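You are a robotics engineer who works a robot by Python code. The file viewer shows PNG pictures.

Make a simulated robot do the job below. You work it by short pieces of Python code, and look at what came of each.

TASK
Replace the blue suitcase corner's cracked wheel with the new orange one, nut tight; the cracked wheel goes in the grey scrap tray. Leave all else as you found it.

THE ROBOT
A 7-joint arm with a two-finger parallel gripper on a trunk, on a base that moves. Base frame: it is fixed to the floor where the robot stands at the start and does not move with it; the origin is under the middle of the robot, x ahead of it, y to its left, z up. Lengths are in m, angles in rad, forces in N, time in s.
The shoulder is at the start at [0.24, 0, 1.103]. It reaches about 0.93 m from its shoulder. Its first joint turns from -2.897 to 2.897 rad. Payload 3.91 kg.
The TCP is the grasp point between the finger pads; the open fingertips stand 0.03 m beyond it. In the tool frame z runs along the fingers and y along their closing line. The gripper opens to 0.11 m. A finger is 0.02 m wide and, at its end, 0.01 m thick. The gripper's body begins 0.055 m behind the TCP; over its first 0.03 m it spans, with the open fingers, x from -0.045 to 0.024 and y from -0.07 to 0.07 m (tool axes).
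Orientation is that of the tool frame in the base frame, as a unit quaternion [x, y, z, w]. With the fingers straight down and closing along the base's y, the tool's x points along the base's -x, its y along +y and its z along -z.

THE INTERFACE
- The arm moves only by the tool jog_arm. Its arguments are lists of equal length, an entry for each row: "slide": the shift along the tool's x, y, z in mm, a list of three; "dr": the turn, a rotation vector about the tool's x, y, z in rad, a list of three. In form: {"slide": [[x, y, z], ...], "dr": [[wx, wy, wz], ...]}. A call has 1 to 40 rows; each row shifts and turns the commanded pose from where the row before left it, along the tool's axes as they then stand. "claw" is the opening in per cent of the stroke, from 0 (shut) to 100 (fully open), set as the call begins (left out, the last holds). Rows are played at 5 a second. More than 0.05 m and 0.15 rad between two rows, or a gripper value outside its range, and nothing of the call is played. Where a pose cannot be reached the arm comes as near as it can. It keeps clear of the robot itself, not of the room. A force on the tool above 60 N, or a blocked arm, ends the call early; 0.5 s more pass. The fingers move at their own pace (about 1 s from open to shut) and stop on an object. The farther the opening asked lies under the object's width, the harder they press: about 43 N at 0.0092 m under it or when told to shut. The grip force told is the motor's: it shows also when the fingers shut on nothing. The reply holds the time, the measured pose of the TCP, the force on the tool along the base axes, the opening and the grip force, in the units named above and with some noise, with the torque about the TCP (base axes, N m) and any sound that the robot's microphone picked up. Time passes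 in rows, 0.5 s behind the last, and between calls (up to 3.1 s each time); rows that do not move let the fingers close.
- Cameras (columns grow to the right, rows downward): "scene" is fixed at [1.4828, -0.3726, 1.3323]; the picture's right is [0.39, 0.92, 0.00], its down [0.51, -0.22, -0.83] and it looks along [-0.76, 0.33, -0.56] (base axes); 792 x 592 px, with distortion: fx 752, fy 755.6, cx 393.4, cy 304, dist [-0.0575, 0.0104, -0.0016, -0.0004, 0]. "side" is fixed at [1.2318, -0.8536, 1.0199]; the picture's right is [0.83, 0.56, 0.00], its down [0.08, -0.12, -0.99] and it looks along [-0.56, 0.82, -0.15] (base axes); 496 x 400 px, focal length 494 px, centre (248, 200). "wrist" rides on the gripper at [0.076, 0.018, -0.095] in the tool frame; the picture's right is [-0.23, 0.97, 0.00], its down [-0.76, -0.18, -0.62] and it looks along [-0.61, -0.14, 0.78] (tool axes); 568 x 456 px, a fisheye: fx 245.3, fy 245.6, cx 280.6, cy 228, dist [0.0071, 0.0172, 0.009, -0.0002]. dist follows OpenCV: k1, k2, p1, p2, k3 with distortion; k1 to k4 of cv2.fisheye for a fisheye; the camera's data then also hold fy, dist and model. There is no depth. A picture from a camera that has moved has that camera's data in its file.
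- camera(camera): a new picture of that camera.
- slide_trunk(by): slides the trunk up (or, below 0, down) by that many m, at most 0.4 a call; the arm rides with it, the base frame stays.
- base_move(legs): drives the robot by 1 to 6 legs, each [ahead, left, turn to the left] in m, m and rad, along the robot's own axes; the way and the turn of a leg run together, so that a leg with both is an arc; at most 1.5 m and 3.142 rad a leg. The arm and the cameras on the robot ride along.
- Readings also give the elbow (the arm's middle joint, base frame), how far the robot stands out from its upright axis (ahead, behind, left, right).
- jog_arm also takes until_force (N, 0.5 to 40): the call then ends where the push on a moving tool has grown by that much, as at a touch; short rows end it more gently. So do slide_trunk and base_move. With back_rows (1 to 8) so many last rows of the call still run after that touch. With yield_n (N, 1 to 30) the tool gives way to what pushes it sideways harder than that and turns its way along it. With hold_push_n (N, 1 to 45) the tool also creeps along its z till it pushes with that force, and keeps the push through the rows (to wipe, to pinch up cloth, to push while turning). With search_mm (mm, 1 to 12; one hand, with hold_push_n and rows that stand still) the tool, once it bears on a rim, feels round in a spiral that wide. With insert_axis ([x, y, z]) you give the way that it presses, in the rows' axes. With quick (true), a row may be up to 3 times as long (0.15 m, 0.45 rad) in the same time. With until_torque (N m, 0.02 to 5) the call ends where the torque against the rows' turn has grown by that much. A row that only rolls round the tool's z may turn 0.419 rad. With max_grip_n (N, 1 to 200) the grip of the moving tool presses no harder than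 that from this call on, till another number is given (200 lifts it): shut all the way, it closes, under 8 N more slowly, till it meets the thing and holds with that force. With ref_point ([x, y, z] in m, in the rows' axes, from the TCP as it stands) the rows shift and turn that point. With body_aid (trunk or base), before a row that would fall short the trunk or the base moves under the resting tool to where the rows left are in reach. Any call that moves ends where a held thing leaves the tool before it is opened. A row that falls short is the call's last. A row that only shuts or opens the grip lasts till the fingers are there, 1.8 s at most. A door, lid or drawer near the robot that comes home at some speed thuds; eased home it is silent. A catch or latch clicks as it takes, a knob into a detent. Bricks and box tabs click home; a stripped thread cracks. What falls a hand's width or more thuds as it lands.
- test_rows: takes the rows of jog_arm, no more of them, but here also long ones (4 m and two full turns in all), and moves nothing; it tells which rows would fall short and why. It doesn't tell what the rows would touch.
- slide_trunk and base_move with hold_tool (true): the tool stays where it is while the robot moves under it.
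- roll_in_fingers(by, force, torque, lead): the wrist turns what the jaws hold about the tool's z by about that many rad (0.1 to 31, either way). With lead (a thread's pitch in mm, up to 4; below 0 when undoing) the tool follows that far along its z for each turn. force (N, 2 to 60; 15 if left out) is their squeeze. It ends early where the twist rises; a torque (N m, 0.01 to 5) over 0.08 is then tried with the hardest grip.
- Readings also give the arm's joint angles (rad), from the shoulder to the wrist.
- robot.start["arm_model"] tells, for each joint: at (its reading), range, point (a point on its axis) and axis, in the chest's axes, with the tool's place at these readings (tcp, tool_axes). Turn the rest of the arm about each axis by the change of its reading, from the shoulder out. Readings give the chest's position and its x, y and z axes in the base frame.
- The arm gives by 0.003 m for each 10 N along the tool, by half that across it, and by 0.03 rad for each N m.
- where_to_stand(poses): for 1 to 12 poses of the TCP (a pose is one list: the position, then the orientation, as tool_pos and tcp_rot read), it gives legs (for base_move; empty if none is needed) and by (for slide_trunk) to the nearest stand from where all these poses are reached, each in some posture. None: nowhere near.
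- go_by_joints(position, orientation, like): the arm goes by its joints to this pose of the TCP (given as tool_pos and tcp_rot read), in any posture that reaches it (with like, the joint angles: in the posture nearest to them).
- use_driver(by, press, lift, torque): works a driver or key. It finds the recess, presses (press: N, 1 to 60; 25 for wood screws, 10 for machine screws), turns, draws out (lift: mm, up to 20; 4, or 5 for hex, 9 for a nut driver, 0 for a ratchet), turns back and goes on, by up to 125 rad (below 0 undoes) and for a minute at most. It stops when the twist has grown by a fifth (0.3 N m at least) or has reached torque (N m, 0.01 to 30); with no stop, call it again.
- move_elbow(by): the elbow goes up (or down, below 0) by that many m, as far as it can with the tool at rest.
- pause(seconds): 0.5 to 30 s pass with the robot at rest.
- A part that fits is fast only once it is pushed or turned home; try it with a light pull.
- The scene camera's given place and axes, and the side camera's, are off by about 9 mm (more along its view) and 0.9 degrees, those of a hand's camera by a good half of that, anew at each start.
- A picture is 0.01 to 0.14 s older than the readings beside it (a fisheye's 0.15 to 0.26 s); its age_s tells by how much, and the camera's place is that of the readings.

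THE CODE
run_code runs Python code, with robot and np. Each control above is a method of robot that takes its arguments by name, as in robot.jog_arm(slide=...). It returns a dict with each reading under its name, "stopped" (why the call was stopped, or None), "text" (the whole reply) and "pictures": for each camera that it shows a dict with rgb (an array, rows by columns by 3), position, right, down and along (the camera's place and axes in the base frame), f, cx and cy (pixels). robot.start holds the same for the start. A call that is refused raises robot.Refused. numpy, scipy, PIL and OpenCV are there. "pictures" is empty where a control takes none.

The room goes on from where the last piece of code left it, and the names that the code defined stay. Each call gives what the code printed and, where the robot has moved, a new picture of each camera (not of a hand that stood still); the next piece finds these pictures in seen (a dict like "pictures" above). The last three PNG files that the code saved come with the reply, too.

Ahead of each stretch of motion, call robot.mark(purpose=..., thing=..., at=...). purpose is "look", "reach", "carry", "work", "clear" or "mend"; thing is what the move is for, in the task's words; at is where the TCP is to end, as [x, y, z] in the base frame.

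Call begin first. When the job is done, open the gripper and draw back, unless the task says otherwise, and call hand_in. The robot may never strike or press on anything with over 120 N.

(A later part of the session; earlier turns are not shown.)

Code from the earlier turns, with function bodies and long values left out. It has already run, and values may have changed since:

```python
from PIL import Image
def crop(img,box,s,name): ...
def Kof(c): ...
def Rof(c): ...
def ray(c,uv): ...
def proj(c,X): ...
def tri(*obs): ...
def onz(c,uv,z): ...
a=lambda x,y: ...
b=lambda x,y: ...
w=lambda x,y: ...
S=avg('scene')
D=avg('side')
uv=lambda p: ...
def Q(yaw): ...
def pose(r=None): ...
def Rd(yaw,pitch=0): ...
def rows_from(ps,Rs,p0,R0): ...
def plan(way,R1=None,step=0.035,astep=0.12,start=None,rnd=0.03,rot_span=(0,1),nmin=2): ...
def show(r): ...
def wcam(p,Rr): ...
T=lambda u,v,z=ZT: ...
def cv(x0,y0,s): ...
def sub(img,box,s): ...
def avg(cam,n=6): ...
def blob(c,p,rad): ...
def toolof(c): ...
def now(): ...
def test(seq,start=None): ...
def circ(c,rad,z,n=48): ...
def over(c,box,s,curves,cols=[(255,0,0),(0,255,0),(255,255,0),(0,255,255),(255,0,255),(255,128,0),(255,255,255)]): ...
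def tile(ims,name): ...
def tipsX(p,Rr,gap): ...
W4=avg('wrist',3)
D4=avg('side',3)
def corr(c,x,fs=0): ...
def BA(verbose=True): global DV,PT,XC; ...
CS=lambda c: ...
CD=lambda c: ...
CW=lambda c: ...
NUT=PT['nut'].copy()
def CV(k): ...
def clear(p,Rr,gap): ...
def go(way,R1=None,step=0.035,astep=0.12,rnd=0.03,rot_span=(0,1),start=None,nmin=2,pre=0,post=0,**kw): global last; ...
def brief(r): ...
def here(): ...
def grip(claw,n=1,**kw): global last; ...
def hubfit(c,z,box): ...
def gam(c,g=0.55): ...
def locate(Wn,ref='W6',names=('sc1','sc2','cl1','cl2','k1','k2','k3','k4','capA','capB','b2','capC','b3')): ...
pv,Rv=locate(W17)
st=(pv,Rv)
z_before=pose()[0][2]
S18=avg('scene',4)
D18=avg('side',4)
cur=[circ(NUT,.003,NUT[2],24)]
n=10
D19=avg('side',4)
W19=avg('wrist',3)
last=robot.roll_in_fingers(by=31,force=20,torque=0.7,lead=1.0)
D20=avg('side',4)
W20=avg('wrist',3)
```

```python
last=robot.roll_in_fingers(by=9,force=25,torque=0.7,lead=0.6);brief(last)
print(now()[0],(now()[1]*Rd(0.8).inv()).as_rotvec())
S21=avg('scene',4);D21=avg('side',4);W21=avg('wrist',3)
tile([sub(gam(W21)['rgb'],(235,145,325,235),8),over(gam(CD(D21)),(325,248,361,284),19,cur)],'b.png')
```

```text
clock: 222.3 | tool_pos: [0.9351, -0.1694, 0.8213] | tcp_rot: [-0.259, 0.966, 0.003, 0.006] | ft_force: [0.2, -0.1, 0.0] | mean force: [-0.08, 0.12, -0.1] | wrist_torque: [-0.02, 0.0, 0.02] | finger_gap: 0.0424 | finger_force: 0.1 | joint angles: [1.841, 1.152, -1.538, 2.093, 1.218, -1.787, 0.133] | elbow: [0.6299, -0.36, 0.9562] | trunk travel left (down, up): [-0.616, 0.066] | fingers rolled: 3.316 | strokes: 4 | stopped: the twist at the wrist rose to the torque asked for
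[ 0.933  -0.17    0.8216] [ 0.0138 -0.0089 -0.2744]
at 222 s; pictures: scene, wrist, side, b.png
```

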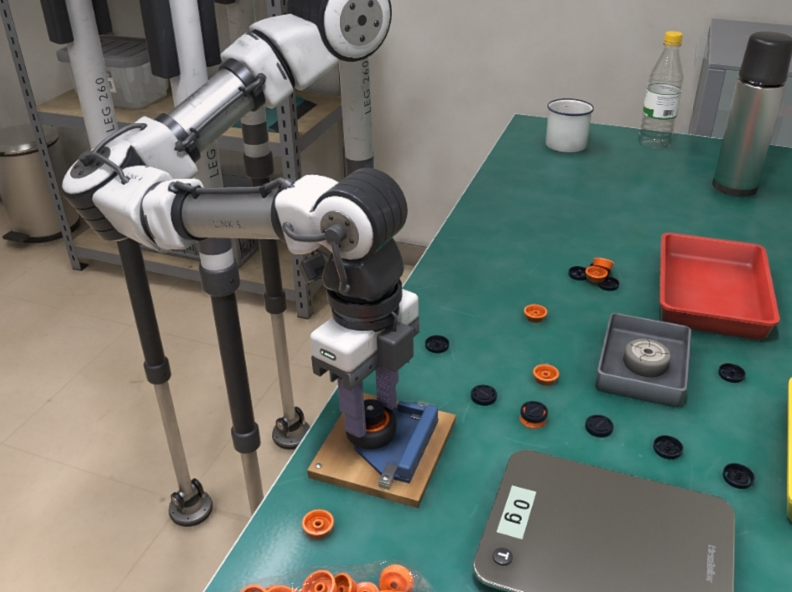

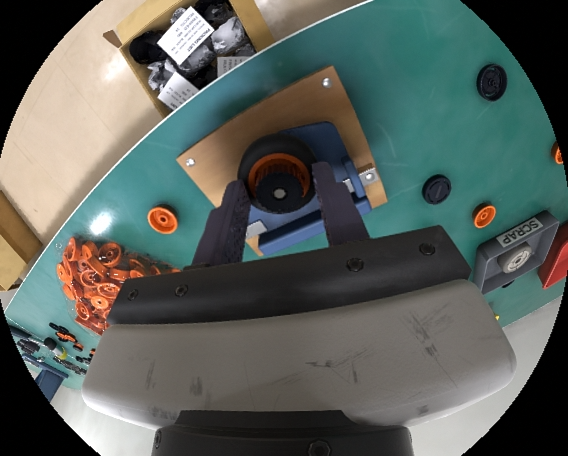

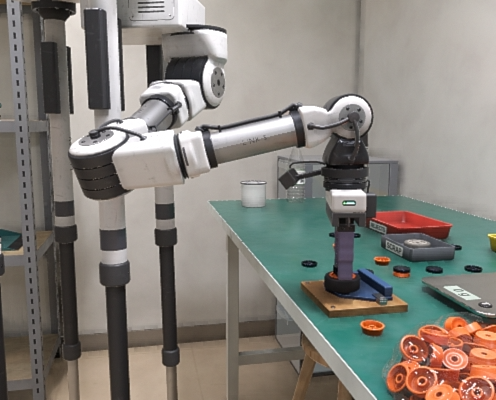

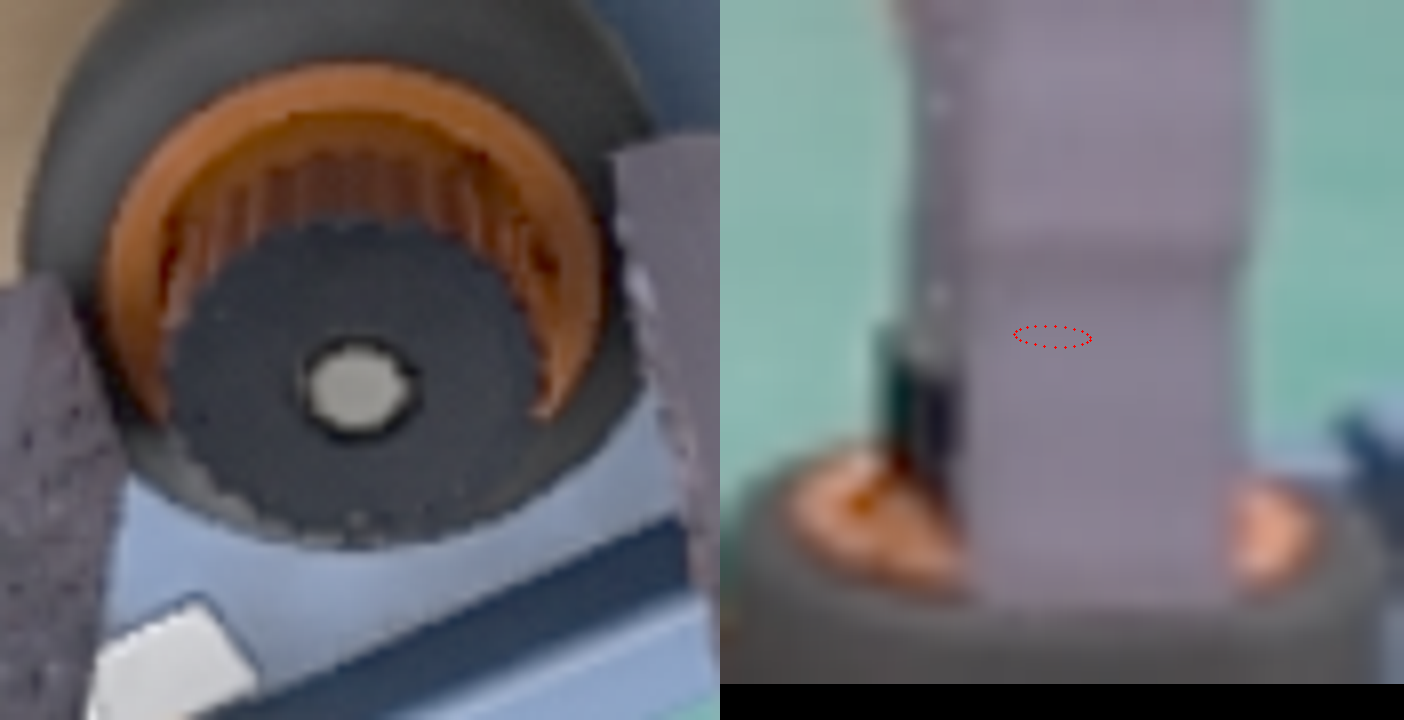

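```python
st=here();END=[0.89,-0.225,0.96];way=[st[0]+[0,0,0.08],END]
sl,dr=plan(way,st[1],0.03,0.12,st,0.04);tt=robot.test_rows(slide=sl,dr=dr)['text'];print(tt)
if tt.startswith('every'):
    robot.mark(purpose="clear",thing="nut",at=END)
    r=go(way,st[1],step=0.03,start=st,rnd=0.04,claw=100)
    S22=avg('scene',6);D22=avg('side',6)
    tile([sub(S['rgb'],(335,388,410,463),9),sub(S22['rgb'],(335,388,410,463),9)],'a.png')
    tile([sub(D['rgb'],(318,255,368,305),14),sub(D22['rgb'],(318,255,368,305),14)],'b.png')
    d=np.abs(S22['rgb']/S22['rgb'][300:,450:].mean((0,1))-S['rgb']/S['rgb'][300:,450:].mean((0,1))).max(2)
    Image.fromarray(np.clip(d*400,0,255).astype(np.uint8)).save('c.png')
```

```text
every row is in reach
clock: 224.3 | tool_pos: [0.8903, -0.2245, 0.9598] | tcp_rot: [-0.259, 0.966, 0.003, 0.008] | ft_force: [0.5, 0.7, -0.4] | wrist_torque: [0.0, 0.03, -0.01] | finger_gap: 0.11 | finger_force: 0.0 | joint angles: [2.007, 1.564, -1.365, 2.164, 1.681, -1.73, 0.094] | elbow: [0.5778, -0.4018, 1.0994] | trunk travel left (down, up): [-0.616, 0.066]
at 224 s; pictures: scene, wrist, side, a.png, b.png, c.png
```

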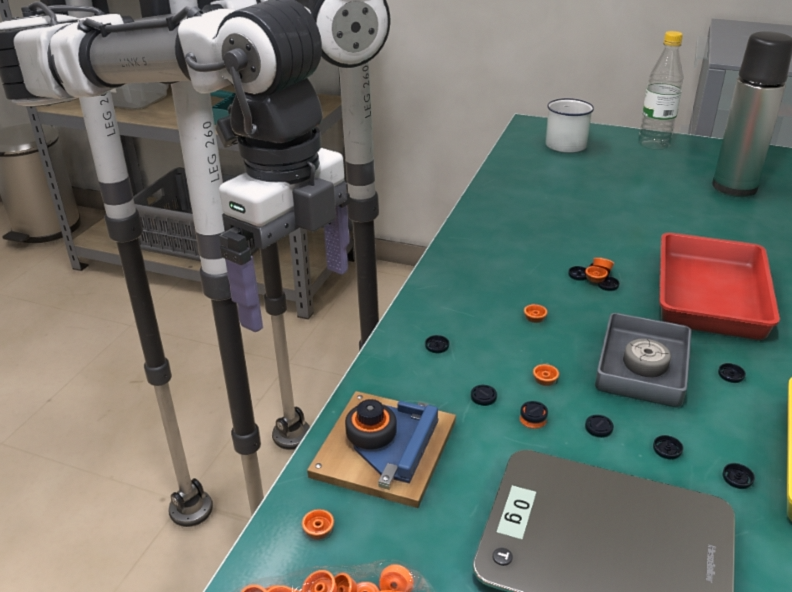

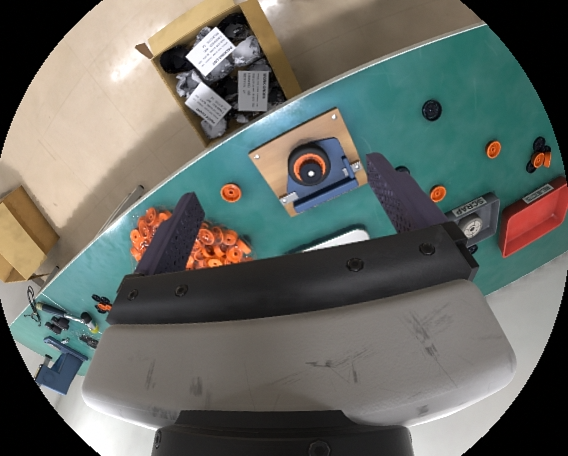

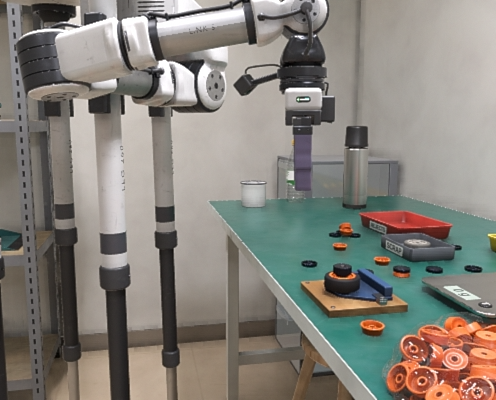

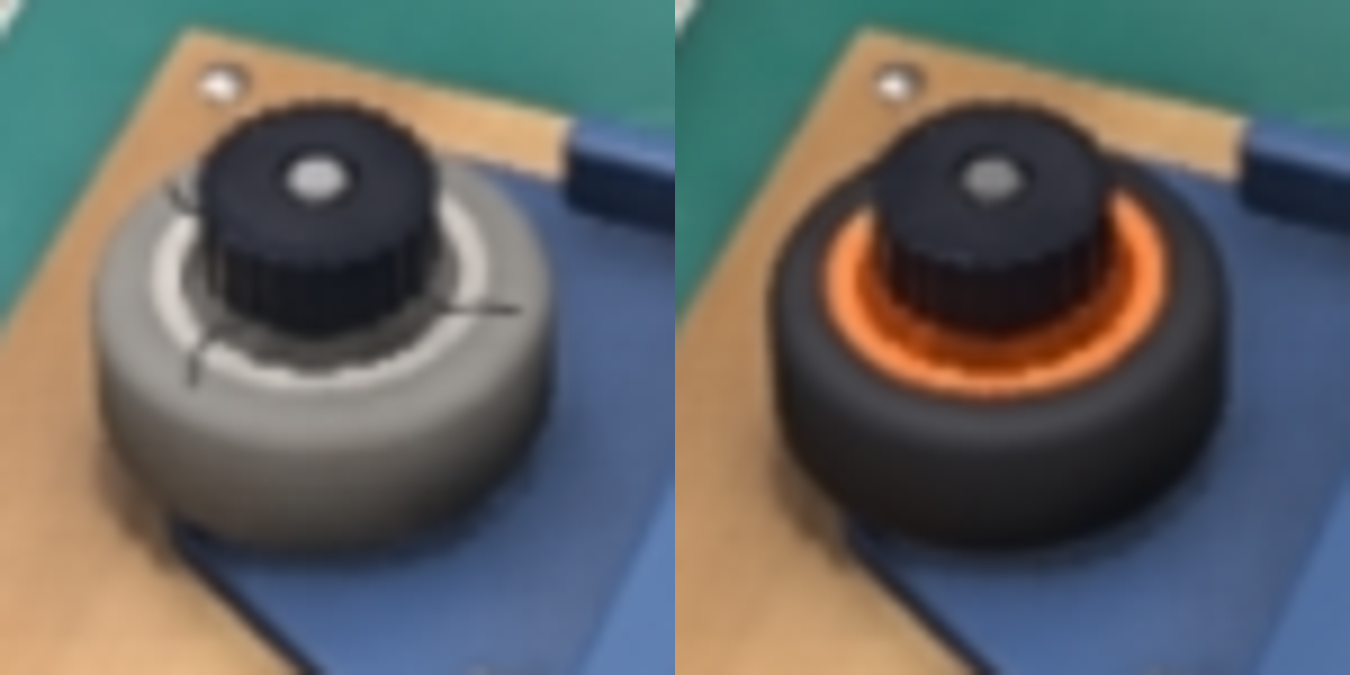

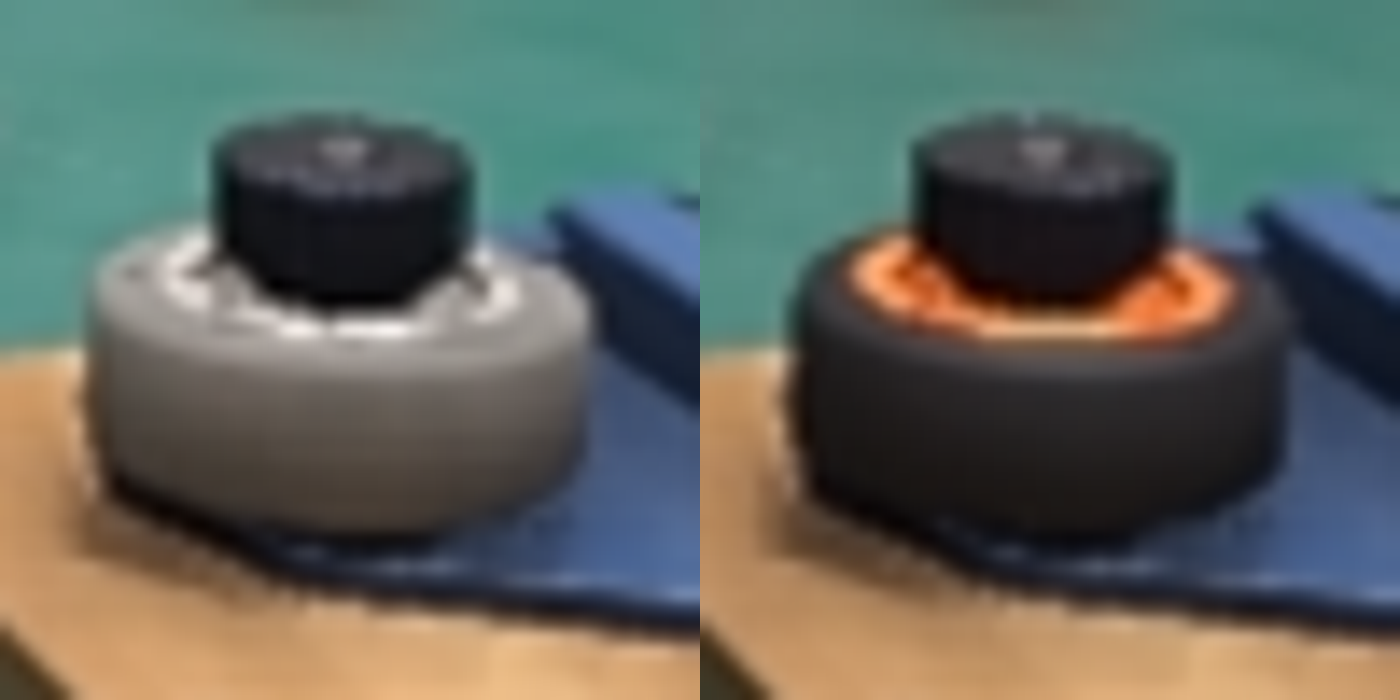

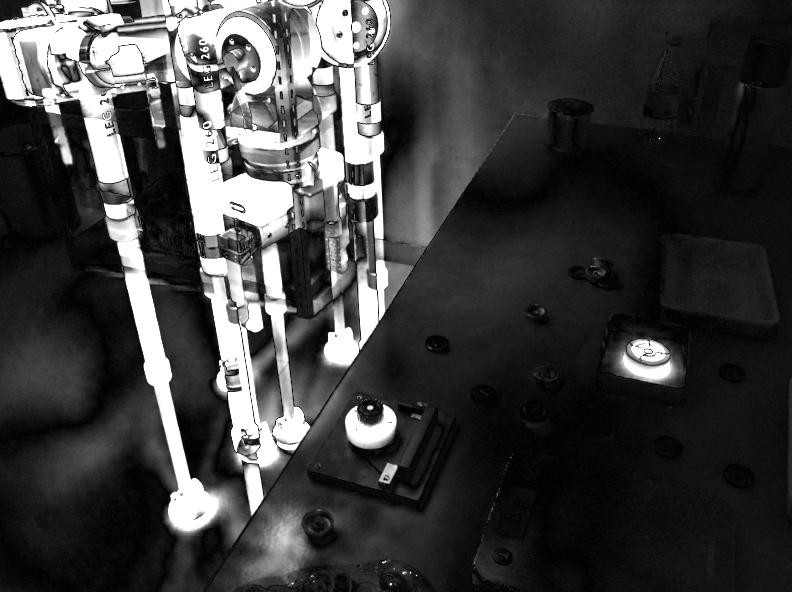

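Request:
hand_in()

```text
Handed in.
```

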